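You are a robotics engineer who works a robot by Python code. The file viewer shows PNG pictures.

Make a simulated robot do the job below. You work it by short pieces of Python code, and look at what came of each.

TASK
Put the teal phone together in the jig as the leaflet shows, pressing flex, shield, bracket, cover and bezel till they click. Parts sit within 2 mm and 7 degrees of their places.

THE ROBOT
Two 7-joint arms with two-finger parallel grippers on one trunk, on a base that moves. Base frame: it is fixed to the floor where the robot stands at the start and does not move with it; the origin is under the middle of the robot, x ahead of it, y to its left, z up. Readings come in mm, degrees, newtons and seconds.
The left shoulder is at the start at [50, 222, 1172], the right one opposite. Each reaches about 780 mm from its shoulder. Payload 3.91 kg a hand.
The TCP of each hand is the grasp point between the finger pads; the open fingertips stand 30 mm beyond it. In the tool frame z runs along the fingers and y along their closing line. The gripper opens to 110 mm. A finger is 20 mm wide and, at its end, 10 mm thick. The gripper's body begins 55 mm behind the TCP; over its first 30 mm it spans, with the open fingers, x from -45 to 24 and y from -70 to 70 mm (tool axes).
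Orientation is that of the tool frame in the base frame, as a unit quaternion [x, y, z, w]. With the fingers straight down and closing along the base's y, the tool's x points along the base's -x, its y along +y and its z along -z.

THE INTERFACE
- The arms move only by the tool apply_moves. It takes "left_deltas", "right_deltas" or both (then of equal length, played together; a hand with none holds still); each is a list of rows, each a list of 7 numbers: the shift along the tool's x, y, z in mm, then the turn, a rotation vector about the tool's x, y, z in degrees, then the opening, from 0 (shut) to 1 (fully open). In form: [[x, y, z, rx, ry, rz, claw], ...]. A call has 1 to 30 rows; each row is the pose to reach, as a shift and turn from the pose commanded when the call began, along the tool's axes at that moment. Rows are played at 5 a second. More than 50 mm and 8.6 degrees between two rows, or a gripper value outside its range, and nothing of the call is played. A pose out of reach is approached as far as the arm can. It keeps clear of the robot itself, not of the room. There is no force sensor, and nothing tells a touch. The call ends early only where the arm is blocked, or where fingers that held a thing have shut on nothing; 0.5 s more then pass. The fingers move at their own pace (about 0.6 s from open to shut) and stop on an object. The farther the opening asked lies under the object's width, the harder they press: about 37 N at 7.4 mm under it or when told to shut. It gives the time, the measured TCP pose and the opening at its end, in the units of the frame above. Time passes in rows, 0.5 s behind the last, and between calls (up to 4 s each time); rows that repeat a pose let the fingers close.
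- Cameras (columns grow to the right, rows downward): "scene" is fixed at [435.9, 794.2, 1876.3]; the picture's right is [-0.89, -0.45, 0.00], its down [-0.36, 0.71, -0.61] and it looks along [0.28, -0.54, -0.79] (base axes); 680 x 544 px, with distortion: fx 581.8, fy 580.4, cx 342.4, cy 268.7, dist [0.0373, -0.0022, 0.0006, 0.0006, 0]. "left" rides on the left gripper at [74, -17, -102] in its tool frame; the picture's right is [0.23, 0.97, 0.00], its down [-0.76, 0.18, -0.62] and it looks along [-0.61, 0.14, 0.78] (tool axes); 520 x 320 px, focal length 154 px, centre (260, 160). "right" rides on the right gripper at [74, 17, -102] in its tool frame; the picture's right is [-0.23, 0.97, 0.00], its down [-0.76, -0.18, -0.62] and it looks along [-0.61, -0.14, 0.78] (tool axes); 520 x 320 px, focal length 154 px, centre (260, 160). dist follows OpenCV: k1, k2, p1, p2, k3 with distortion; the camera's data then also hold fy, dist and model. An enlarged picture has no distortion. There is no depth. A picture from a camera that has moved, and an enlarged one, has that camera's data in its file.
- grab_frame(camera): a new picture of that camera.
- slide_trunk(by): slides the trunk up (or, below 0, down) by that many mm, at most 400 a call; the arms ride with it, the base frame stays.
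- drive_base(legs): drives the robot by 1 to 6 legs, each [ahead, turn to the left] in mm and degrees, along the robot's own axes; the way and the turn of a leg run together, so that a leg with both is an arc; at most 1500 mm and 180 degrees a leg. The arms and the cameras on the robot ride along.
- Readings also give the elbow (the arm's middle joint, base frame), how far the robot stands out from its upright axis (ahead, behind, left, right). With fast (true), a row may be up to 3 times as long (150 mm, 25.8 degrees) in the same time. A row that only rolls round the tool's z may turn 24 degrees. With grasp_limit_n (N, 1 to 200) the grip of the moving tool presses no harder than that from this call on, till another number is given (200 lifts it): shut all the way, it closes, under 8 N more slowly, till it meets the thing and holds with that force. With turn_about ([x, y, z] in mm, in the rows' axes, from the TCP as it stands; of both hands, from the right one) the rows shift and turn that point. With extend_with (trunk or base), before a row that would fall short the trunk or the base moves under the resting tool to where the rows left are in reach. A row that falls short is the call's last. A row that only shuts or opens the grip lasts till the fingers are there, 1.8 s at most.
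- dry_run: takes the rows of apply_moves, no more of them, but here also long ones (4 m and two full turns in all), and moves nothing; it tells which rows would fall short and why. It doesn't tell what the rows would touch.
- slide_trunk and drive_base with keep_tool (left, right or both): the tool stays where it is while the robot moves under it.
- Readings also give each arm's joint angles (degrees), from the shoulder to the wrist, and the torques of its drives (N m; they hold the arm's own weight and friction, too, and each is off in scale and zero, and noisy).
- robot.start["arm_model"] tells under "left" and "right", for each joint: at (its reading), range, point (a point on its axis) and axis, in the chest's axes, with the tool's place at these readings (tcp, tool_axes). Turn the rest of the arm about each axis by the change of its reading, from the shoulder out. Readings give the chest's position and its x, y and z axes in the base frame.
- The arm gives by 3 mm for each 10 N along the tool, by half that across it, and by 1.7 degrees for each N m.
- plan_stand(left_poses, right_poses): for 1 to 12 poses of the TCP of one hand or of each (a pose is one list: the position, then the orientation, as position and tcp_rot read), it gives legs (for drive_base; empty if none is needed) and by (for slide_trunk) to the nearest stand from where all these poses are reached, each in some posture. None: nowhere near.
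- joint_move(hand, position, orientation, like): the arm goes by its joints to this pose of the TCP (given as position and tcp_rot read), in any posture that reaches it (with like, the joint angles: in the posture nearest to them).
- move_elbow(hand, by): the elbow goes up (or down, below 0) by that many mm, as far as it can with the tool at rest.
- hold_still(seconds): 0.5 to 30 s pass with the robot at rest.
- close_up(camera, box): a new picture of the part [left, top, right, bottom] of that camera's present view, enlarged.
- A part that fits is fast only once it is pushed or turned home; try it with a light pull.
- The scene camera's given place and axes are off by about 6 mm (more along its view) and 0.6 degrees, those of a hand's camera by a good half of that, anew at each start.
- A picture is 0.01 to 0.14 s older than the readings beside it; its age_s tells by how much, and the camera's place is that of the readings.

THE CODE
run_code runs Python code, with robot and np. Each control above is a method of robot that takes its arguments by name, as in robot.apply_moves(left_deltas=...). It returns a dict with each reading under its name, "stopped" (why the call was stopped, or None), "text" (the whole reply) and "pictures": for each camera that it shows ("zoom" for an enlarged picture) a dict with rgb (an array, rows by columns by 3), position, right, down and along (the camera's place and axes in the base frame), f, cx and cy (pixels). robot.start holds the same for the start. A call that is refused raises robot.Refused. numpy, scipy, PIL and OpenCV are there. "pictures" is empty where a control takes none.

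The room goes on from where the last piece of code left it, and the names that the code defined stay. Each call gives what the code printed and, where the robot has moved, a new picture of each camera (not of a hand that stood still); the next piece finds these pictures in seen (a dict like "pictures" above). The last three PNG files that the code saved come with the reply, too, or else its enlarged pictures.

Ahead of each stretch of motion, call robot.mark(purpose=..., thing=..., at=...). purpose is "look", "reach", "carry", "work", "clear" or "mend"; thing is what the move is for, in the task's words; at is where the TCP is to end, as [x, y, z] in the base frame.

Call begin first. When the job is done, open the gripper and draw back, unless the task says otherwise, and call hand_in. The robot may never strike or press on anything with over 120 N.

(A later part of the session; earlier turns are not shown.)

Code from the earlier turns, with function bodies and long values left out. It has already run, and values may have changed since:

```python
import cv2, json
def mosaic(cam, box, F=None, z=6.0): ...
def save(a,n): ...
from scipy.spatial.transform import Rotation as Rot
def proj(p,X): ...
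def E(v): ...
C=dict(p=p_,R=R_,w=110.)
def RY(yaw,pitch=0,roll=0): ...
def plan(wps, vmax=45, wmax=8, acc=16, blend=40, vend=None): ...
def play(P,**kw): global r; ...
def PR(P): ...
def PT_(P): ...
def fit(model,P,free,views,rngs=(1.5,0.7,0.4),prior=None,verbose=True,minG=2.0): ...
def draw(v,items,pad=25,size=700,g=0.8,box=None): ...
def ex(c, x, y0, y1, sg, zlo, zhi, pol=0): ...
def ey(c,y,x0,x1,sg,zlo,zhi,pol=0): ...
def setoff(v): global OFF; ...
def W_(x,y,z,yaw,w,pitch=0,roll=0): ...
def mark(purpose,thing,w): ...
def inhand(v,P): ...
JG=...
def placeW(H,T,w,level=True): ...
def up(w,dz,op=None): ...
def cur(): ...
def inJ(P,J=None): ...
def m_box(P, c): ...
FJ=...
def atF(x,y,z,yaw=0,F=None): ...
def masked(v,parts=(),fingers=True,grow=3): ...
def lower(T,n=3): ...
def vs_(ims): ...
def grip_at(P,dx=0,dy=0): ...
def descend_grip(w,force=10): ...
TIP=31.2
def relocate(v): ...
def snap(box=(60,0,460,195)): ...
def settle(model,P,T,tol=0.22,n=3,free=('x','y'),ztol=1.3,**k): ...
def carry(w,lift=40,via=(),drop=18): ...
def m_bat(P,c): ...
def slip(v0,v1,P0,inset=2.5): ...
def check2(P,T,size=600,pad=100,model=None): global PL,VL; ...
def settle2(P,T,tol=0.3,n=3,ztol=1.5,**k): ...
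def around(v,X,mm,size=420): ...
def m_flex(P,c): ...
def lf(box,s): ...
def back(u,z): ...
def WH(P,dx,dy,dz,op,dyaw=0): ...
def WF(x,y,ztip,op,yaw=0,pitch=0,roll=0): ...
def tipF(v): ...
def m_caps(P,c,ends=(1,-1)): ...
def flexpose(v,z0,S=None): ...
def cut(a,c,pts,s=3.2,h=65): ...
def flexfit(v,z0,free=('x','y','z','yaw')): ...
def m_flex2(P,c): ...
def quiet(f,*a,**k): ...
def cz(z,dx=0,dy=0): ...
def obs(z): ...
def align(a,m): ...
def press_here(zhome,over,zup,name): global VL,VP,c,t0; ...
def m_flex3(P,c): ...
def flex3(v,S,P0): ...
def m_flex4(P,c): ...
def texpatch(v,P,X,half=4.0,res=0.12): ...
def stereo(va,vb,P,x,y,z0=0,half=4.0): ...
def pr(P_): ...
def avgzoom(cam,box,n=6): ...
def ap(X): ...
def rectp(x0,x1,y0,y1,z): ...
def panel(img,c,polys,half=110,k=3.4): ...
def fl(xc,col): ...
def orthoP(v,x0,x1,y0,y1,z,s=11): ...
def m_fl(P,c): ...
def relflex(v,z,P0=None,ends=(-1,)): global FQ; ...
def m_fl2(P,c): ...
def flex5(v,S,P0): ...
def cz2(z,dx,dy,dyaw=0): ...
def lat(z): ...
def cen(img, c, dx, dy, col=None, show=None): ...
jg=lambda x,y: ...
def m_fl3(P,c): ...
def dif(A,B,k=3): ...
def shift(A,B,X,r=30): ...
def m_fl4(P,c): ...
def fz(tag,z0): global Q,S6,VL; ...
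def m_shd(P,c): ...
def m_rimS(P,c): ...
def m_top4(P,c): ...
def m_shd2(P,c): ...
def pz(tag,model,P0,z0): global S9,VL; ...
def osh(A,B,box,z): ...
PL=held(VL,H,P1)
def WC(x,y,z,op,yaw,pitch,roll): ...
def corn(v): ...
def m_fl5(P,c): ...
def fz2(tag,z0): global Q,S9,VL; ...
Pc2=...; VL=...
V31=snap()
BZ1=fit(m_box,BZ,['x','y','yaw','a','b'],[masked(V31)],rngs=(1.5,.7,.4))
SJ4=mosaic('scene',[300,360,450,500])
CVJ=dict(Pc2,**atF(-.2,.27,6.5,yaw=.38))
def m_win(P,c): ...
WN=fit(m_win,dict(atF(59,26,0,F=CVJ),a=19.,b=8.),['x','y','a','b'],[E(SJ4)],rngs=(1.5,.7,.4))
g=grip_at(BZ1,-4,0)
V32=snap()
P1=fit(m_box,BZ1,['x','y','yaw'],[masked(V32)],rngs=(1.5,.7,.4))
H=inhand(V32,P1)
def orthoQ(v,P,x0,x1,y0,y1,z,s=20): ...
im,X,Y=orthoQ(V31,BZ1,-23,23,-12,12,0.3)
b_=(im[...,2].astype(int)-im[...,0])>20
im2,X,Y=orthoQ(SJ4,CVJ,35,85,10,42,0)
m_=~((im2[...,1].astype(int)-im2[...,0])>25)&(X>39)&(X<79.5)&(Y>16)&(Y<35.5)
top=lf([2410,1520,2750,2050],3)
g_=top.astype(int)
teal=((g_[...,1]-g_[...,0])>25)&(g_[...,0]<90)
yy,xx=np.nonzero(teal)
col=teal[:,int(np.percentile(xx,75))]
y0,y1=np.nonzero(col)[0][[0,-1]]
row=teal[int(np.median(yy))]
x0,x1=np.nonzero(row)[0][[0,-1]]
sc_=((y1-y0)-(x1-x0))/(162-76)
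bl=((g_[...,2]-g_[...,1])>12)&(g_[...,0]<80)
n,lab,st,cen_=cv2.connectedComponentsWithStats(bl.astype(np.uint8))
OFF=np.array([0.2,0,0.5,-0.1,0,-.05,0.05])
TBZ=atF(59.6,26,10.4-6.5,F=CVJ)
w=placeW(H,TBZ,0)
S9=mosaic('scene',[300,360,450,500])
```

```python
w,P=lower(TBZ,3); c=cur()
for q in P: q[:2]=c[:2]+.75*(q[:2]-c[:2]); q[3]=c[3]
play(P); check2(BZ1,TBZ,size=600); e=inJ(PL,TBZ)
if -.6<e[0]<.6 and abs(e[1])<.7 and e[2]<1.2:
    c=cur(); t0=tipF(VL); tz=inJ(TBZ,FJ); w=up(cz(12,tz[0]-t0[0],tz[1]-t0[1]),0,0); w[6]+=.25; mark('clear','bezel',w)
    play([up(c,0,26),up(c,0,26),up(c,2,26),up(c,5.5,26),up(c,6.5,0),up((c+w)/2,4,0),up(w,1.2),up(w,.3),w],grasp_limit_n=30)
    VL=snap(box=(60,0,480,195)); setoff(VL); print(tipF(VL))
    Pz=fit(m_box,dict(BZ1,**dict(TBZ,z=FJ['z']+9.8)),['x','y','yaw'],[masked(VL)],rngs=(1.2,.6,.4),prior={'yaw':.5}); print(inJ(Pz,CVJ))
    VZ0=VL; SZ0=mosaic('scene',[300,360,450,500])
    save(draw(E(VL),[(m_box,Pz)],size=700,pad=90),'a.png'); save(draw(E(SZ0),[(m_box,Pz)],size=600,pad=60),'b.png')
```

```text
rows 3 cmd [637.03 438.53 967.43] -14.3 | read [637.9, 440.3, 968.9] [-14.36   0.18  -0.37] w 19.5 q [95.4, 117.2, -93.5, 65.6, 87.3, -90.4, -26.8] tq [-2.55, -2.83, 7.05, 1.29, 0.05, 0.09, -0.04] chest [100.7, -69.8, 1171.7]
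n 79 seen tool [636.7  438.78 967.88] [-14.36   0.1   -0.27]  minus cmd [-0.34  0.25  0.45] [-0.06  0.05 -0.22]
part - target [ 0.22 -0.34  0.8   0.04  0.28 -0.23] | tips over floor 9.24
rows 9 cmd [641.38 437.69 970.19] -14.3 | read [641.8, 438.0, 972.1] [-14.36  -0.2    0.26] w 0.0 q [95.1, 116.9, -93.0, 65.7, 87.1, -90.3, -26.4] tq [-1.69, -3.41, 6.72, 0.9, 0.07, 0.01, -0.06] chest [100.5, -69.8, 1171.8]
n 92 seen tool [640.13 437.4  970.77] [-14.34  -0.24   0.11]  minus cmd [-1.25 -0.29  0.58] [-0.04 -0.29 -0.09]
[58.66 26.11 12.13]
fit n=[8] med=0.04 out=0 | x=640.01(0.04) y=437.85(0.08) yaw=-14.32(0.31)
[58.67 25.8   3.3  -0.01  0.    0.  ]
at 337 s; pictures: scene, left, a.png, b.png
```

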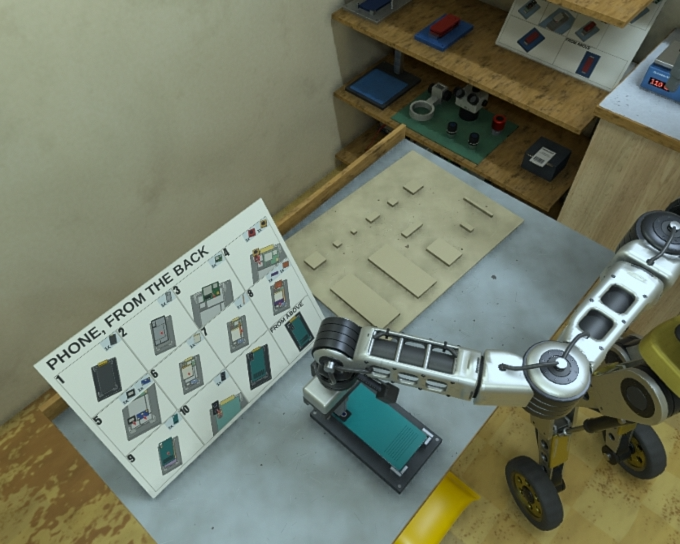

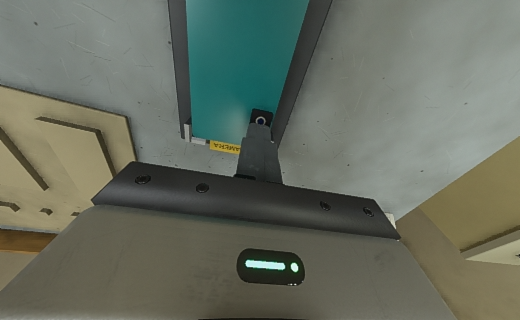

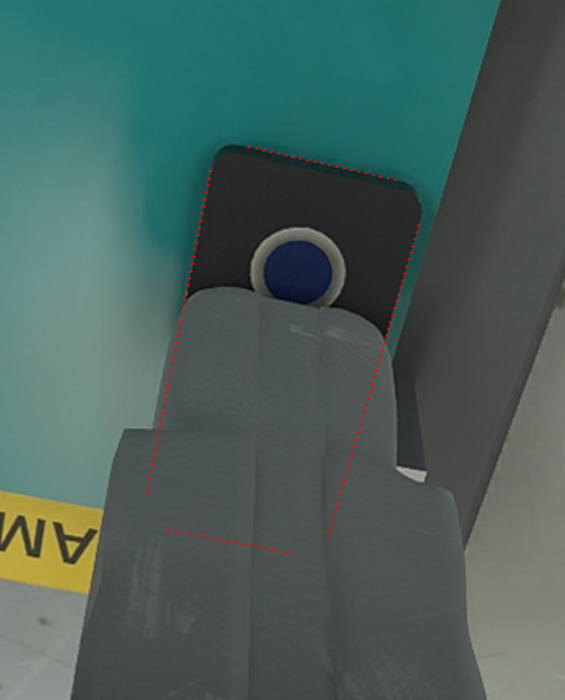

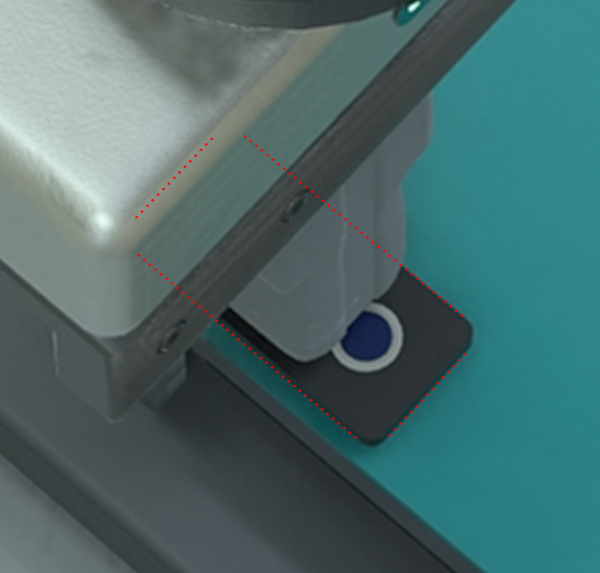

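```python
def m_bz(P,c):
    a,b,h=P['a'],P['b'],P['h']; pol=[-.3,1,1]
    return [ex(c,-a,y,y+3.5,-1,-h,0,pol) for y in (-7,-3.5,0,3.5)]+[ey(c,s*b,-a+x,-a+x+3,s,-h,0,pol) for s in (1,-1) for x in (3,6)]
Pz1=fit(m_bz,Pz,['x','y','z','yaw'],[masked(VZ0),E(SZ0)],rngs=(.8,.5,.4),prior={'yaw':.5}); print('before',inJ(Pz1,CVJ))
c=cur(); t0=tipF(VL); mark('work','bezel',cz(8.2,.8,.1))
play([cz(10.8),cz(9.6),cz(9.0,.2,0),cz(8.7,.8,.1),cz(7.4,.9,.1),cz(5,.9,.1),cz(2.6,.9,.1),cz(.4,.9,.1),cz(.4,.9,.1)])
VP=snap(box=(60,0,480,195)); print(tipF(VP))
if tipF(VP)[2]<8.55:
    play([cz(z,.9,.1) for z in (3,6,8.4,10.3,12.4)])
    VL=snap(box=(60,0,480,195)); print(tipF(VL)); S9=mosaic('scene',[300,360,450,500])
    Pz2=fit(m_bz,dict(Pz,**atF(59.6,26,2.4,F=CVJ)),['x','y','z','yaw'],[masked(VL),E(S9)],rngs=(1.2,.6,.4),prior={'yaw':.5}); print('after',inJ(Pz2,CVJ))
    save(draw(E(VL),[(m_box,Pz2)],size=700,pad=90),'a.png'); save(draw(E(S9),[(m_box,Pz2)],size=600,pad=60),'b.png')
else: save(draw(E(VP),[(m_box,Pz)],size=700,pad=90),'a.png')
```

```text
fit n=[8, 8] med=0.07 out=0 | x=640.05(0.06) y=437.85(0.08) z=937.16(0.15) yaw=-14.30(0.30)
before [58.71 25.81  3.21  0.01  0.    0.  ]
rows 9 cmd [642.28 437.56 958.46] -14.3 | read [641.4, 437.3, 968.1] [-14.48  -0.28   0.5 ] w 0.0 q [95.4, 116.5, -94.3, 65.0, 87.5, -89.2, -26.6] tq [-2.41, -3.88, 1.1, 1.62, 0.43, 0.26, -0.02] chest [98.8, -70.8, 1170.7]
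n 89 seen tool [640.86 437.07 966.72] [-14.34  -0.39   0.27]  minus cmd [-1.41 -0.5   8.27] [-0.04 -0.44  0.07]
[59.54 26.06  8.08]
rows 5 cmd [642.28 437.56 970.46] -14.3 | read [642.8, 437.1, 971.1] [-14.36   0.01   0.11] w 0.0 q [94.9, 116.4, -93.2, 65.1, 87.4, -90.0, -26.6] tq [-2.62, -1.87, 7.17, 1.37, -0.07, -0.07, -0.01] chest [100.7, -69.6, 1170.9]
n 94 seen tool [642.26 437.39 969.7 ] [-14.42  -0.24   0.08]  minus cmd [-0.02 -0.17 -0.75] [-0.12 -0.29 -0.12]
[60.72 26.63 11.06]
fit n=[8, 8] med=0.04 out=0 | x=640.40(0.06) y=437.79(0.08) z=935.97(0.15) yaw=-14.26(0.30)
after [59.06 25.83  2.03  0.04  0.    0.  ]
at 341 s; pictures: scene, a.png, b.png
```

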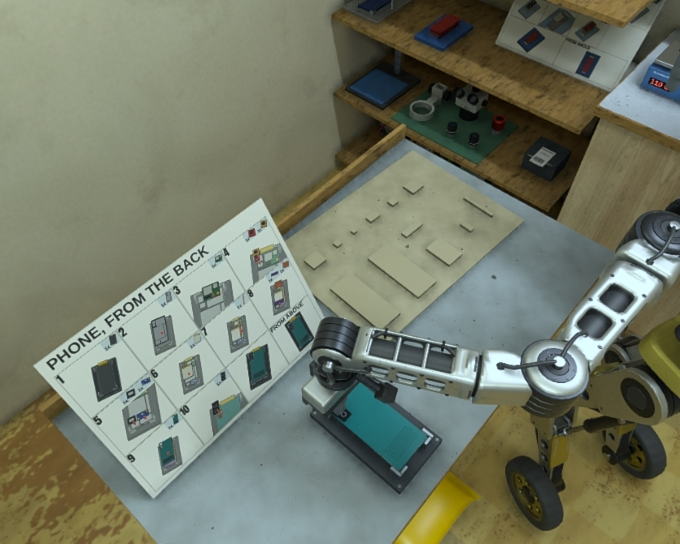

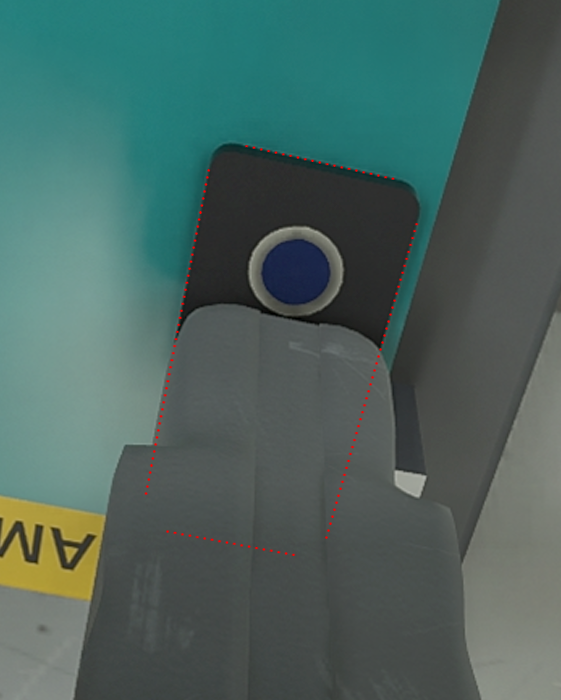

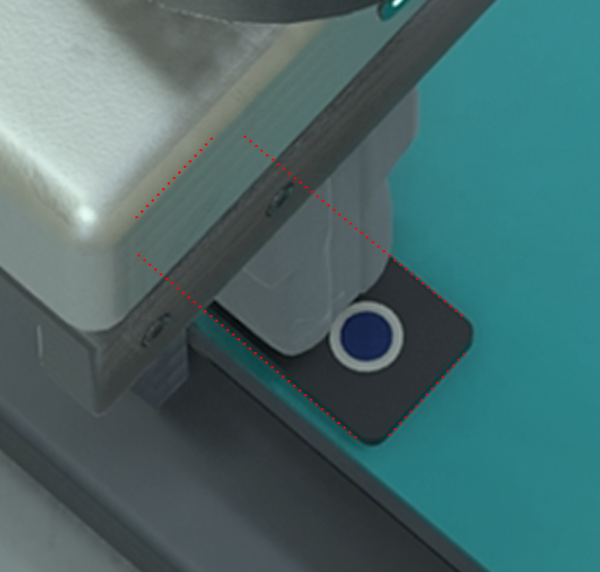

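```python
c=cur(); w=np.array([560,300,1080,c[3],110,0,0.]); mark('clear','phone',w)
play(list(plan([up(c,45,15),up(w,0,110)],blend=25,acc=14,vend=10)),grasp_limit_n=200)
SF=mosaic('scene',[300,360,450,500]); VF=snap(box=(60,0,520,220))
Pc4=fit(m_box,dict(CVJ,h=1.0),['x','y','z','yaw','pitch','roll'],[E(SF),masked(VF)],rngs=(1.2,.6,.4)); print('cover in frame0',inJ(Pc4,FJ),'in jig',inJ(Pc4,JG))
Pz3=fit(m_bz,Pz2,['x','y','yaw'],[E(SF)],rngs=(.8,.5,.4),prior={'yaw':.5}); print('bezel in cover',inJ(Pz3,dict(Pc4,pitch=0,roll=0)))
print('phone shift',shift(SJ4,SF,(-50,25,6),30))
save(SF['rgb'],'a.png'); save(draw(E(VF),[(m_box,Pc4),(m_box,Pz3)],size=900,pad=60),'b.png')
g=robot.grab_frame(camera='scene'); save(cv2.resize(g['pictures']['scene']['rgb'],None,fx=1.7,fy=1.7,interpolation=cv2.INTER_CUBIC),'c.png')
```

```text
rows 9 cmd [ 560.  300. 1080.] -14.3 | read [562.1, 299.9, 1079.7] [-14.36  -0.11   0.01] w 110.1 q [80.6, 131.9, -68.6, 108.3, 100.6, -101.3, 3.4] tq [-3.36, 1.4, 7.37, -0.22, 0.11, -0.08, -0.05] chest [102.1, -68.7, 1171.5]
n 222 seen tool [ 561.13  299.81 1079.74] [-14.38  -0.31  -0.02]  minus cmd [ 1.13 -0.19 -0.26] [-0.08 -0.31 -0.02]
fit n=[42, 38] med=0.21 out=18 | x=576.38(0.02) y=427.31(0.02) z=933.34(0.05) yaw=-14.22(0.03) pitch=0.12(0.06) roll=-0.10(0.07)
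cover in frame0 [-0.58  0.13  5.9   0.46  0.12 -0.1 ] in jig [-0.   -0.15  9.48  0.29  0.12 -0.1 ]
fit n=[8] med=0.05 out=0 | x=640.38(0.06) y=437.77(0.12) yaw=-14.26(0.42)
bezel in cover [59.48 25.87  2.63 -0.04  0.    0.  ]
phone shift (array([0.01, 0.01], dtype=float32), 0.979)
at 343 s; pictures: scene, left, a.png, b.png, c.png
```

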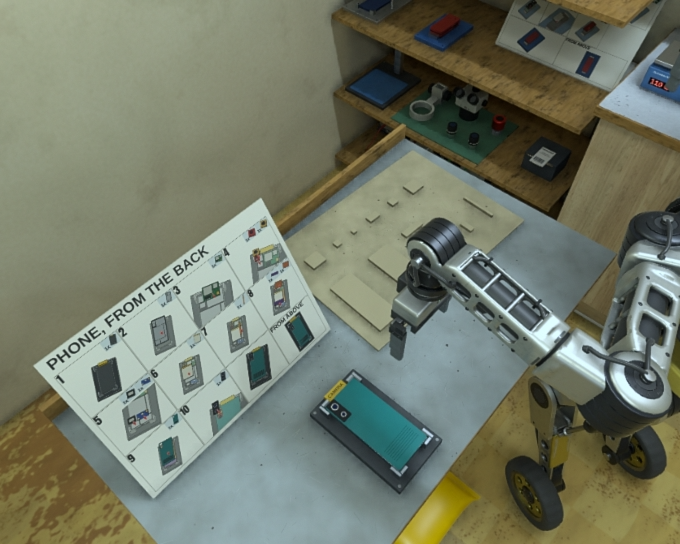

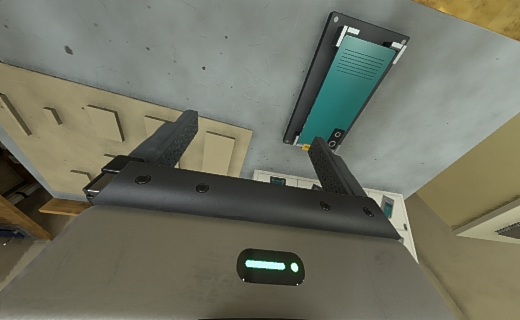

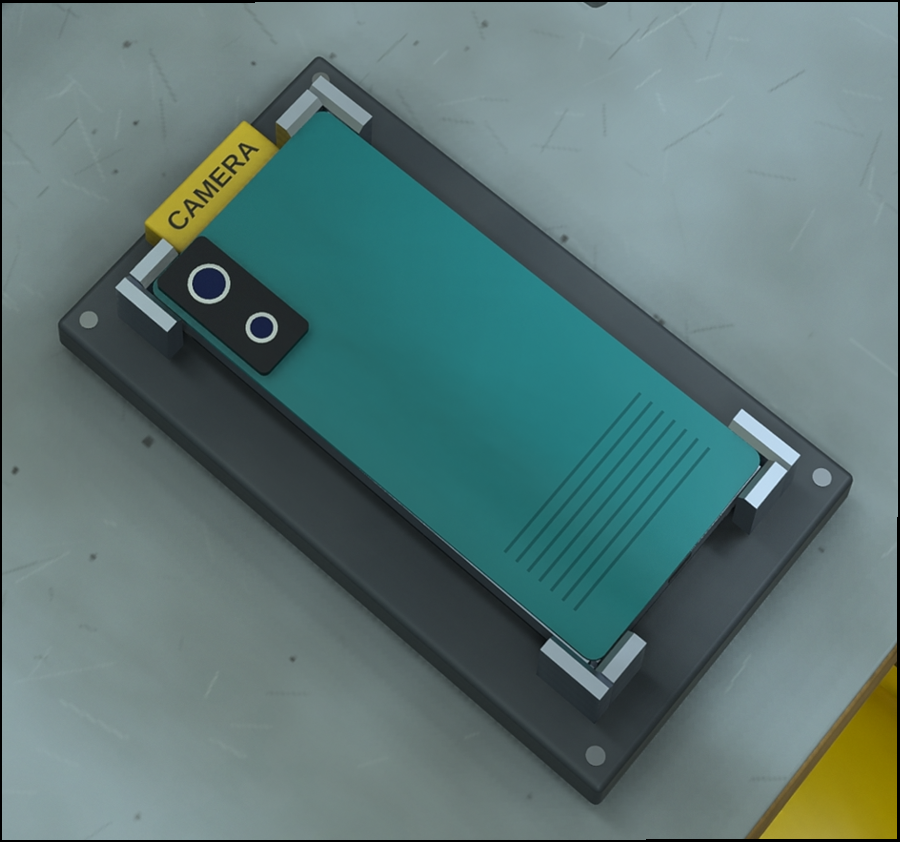

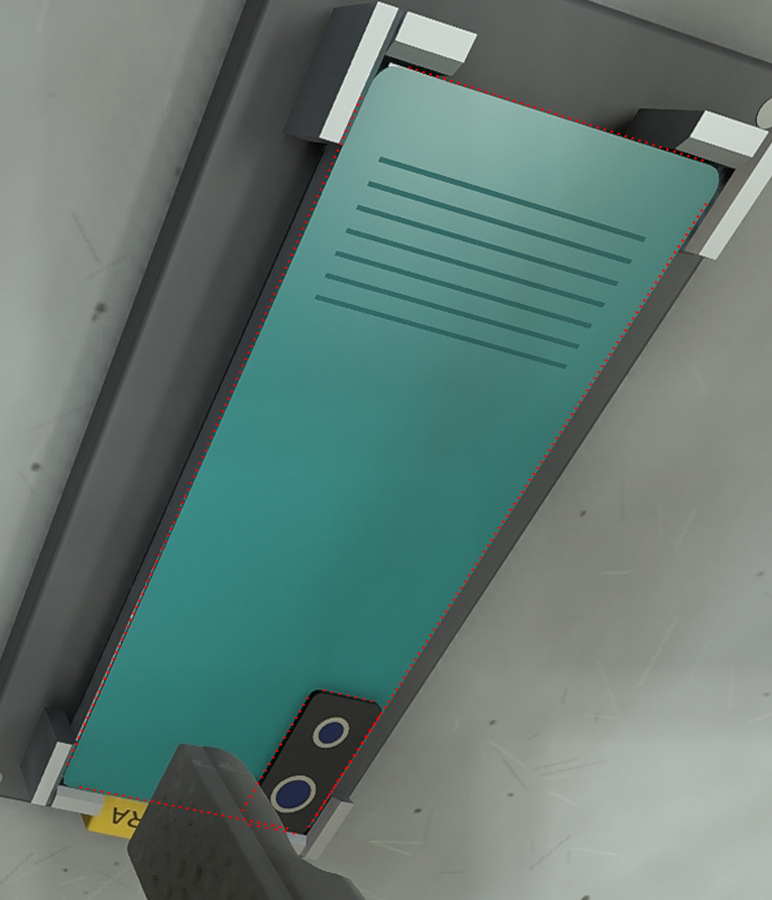

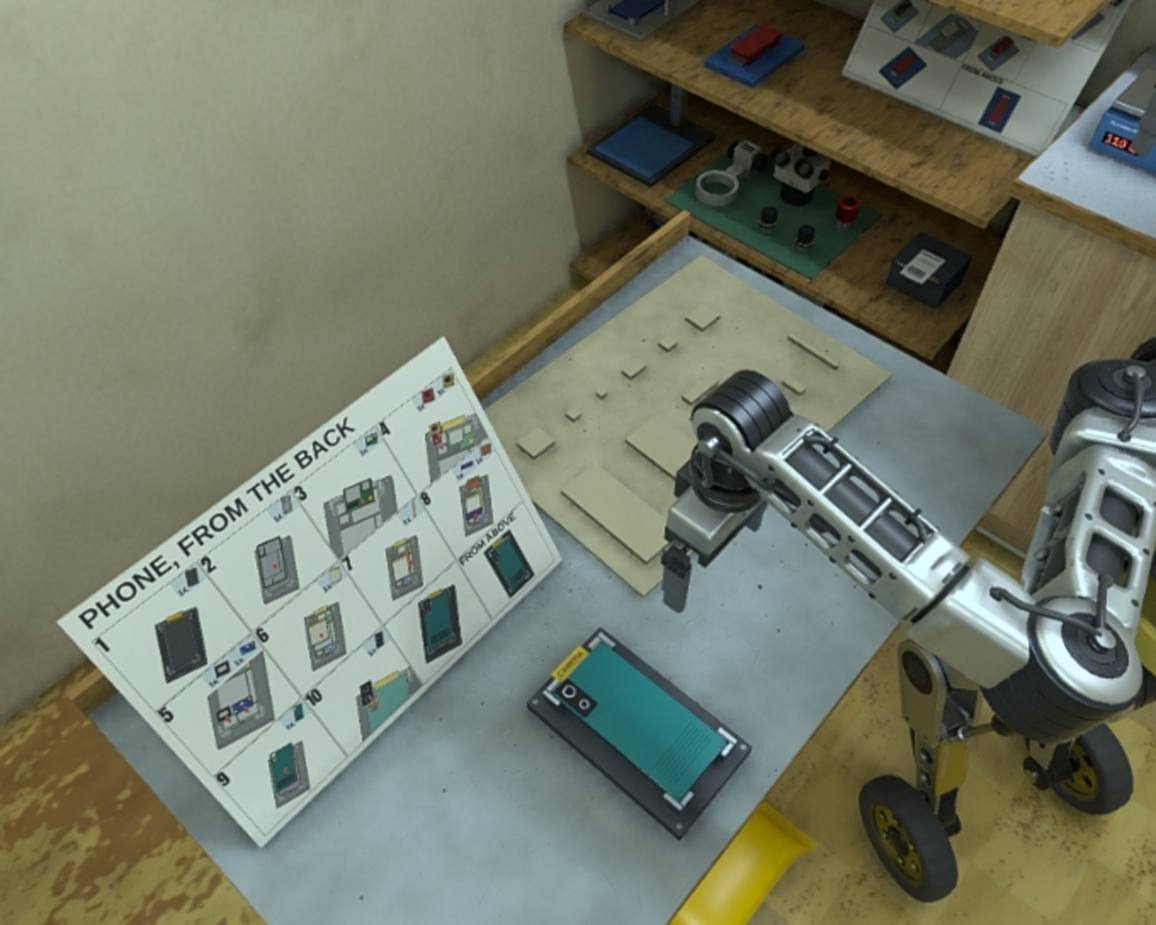

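Request:
hand_in()

```text
Handed in.
```

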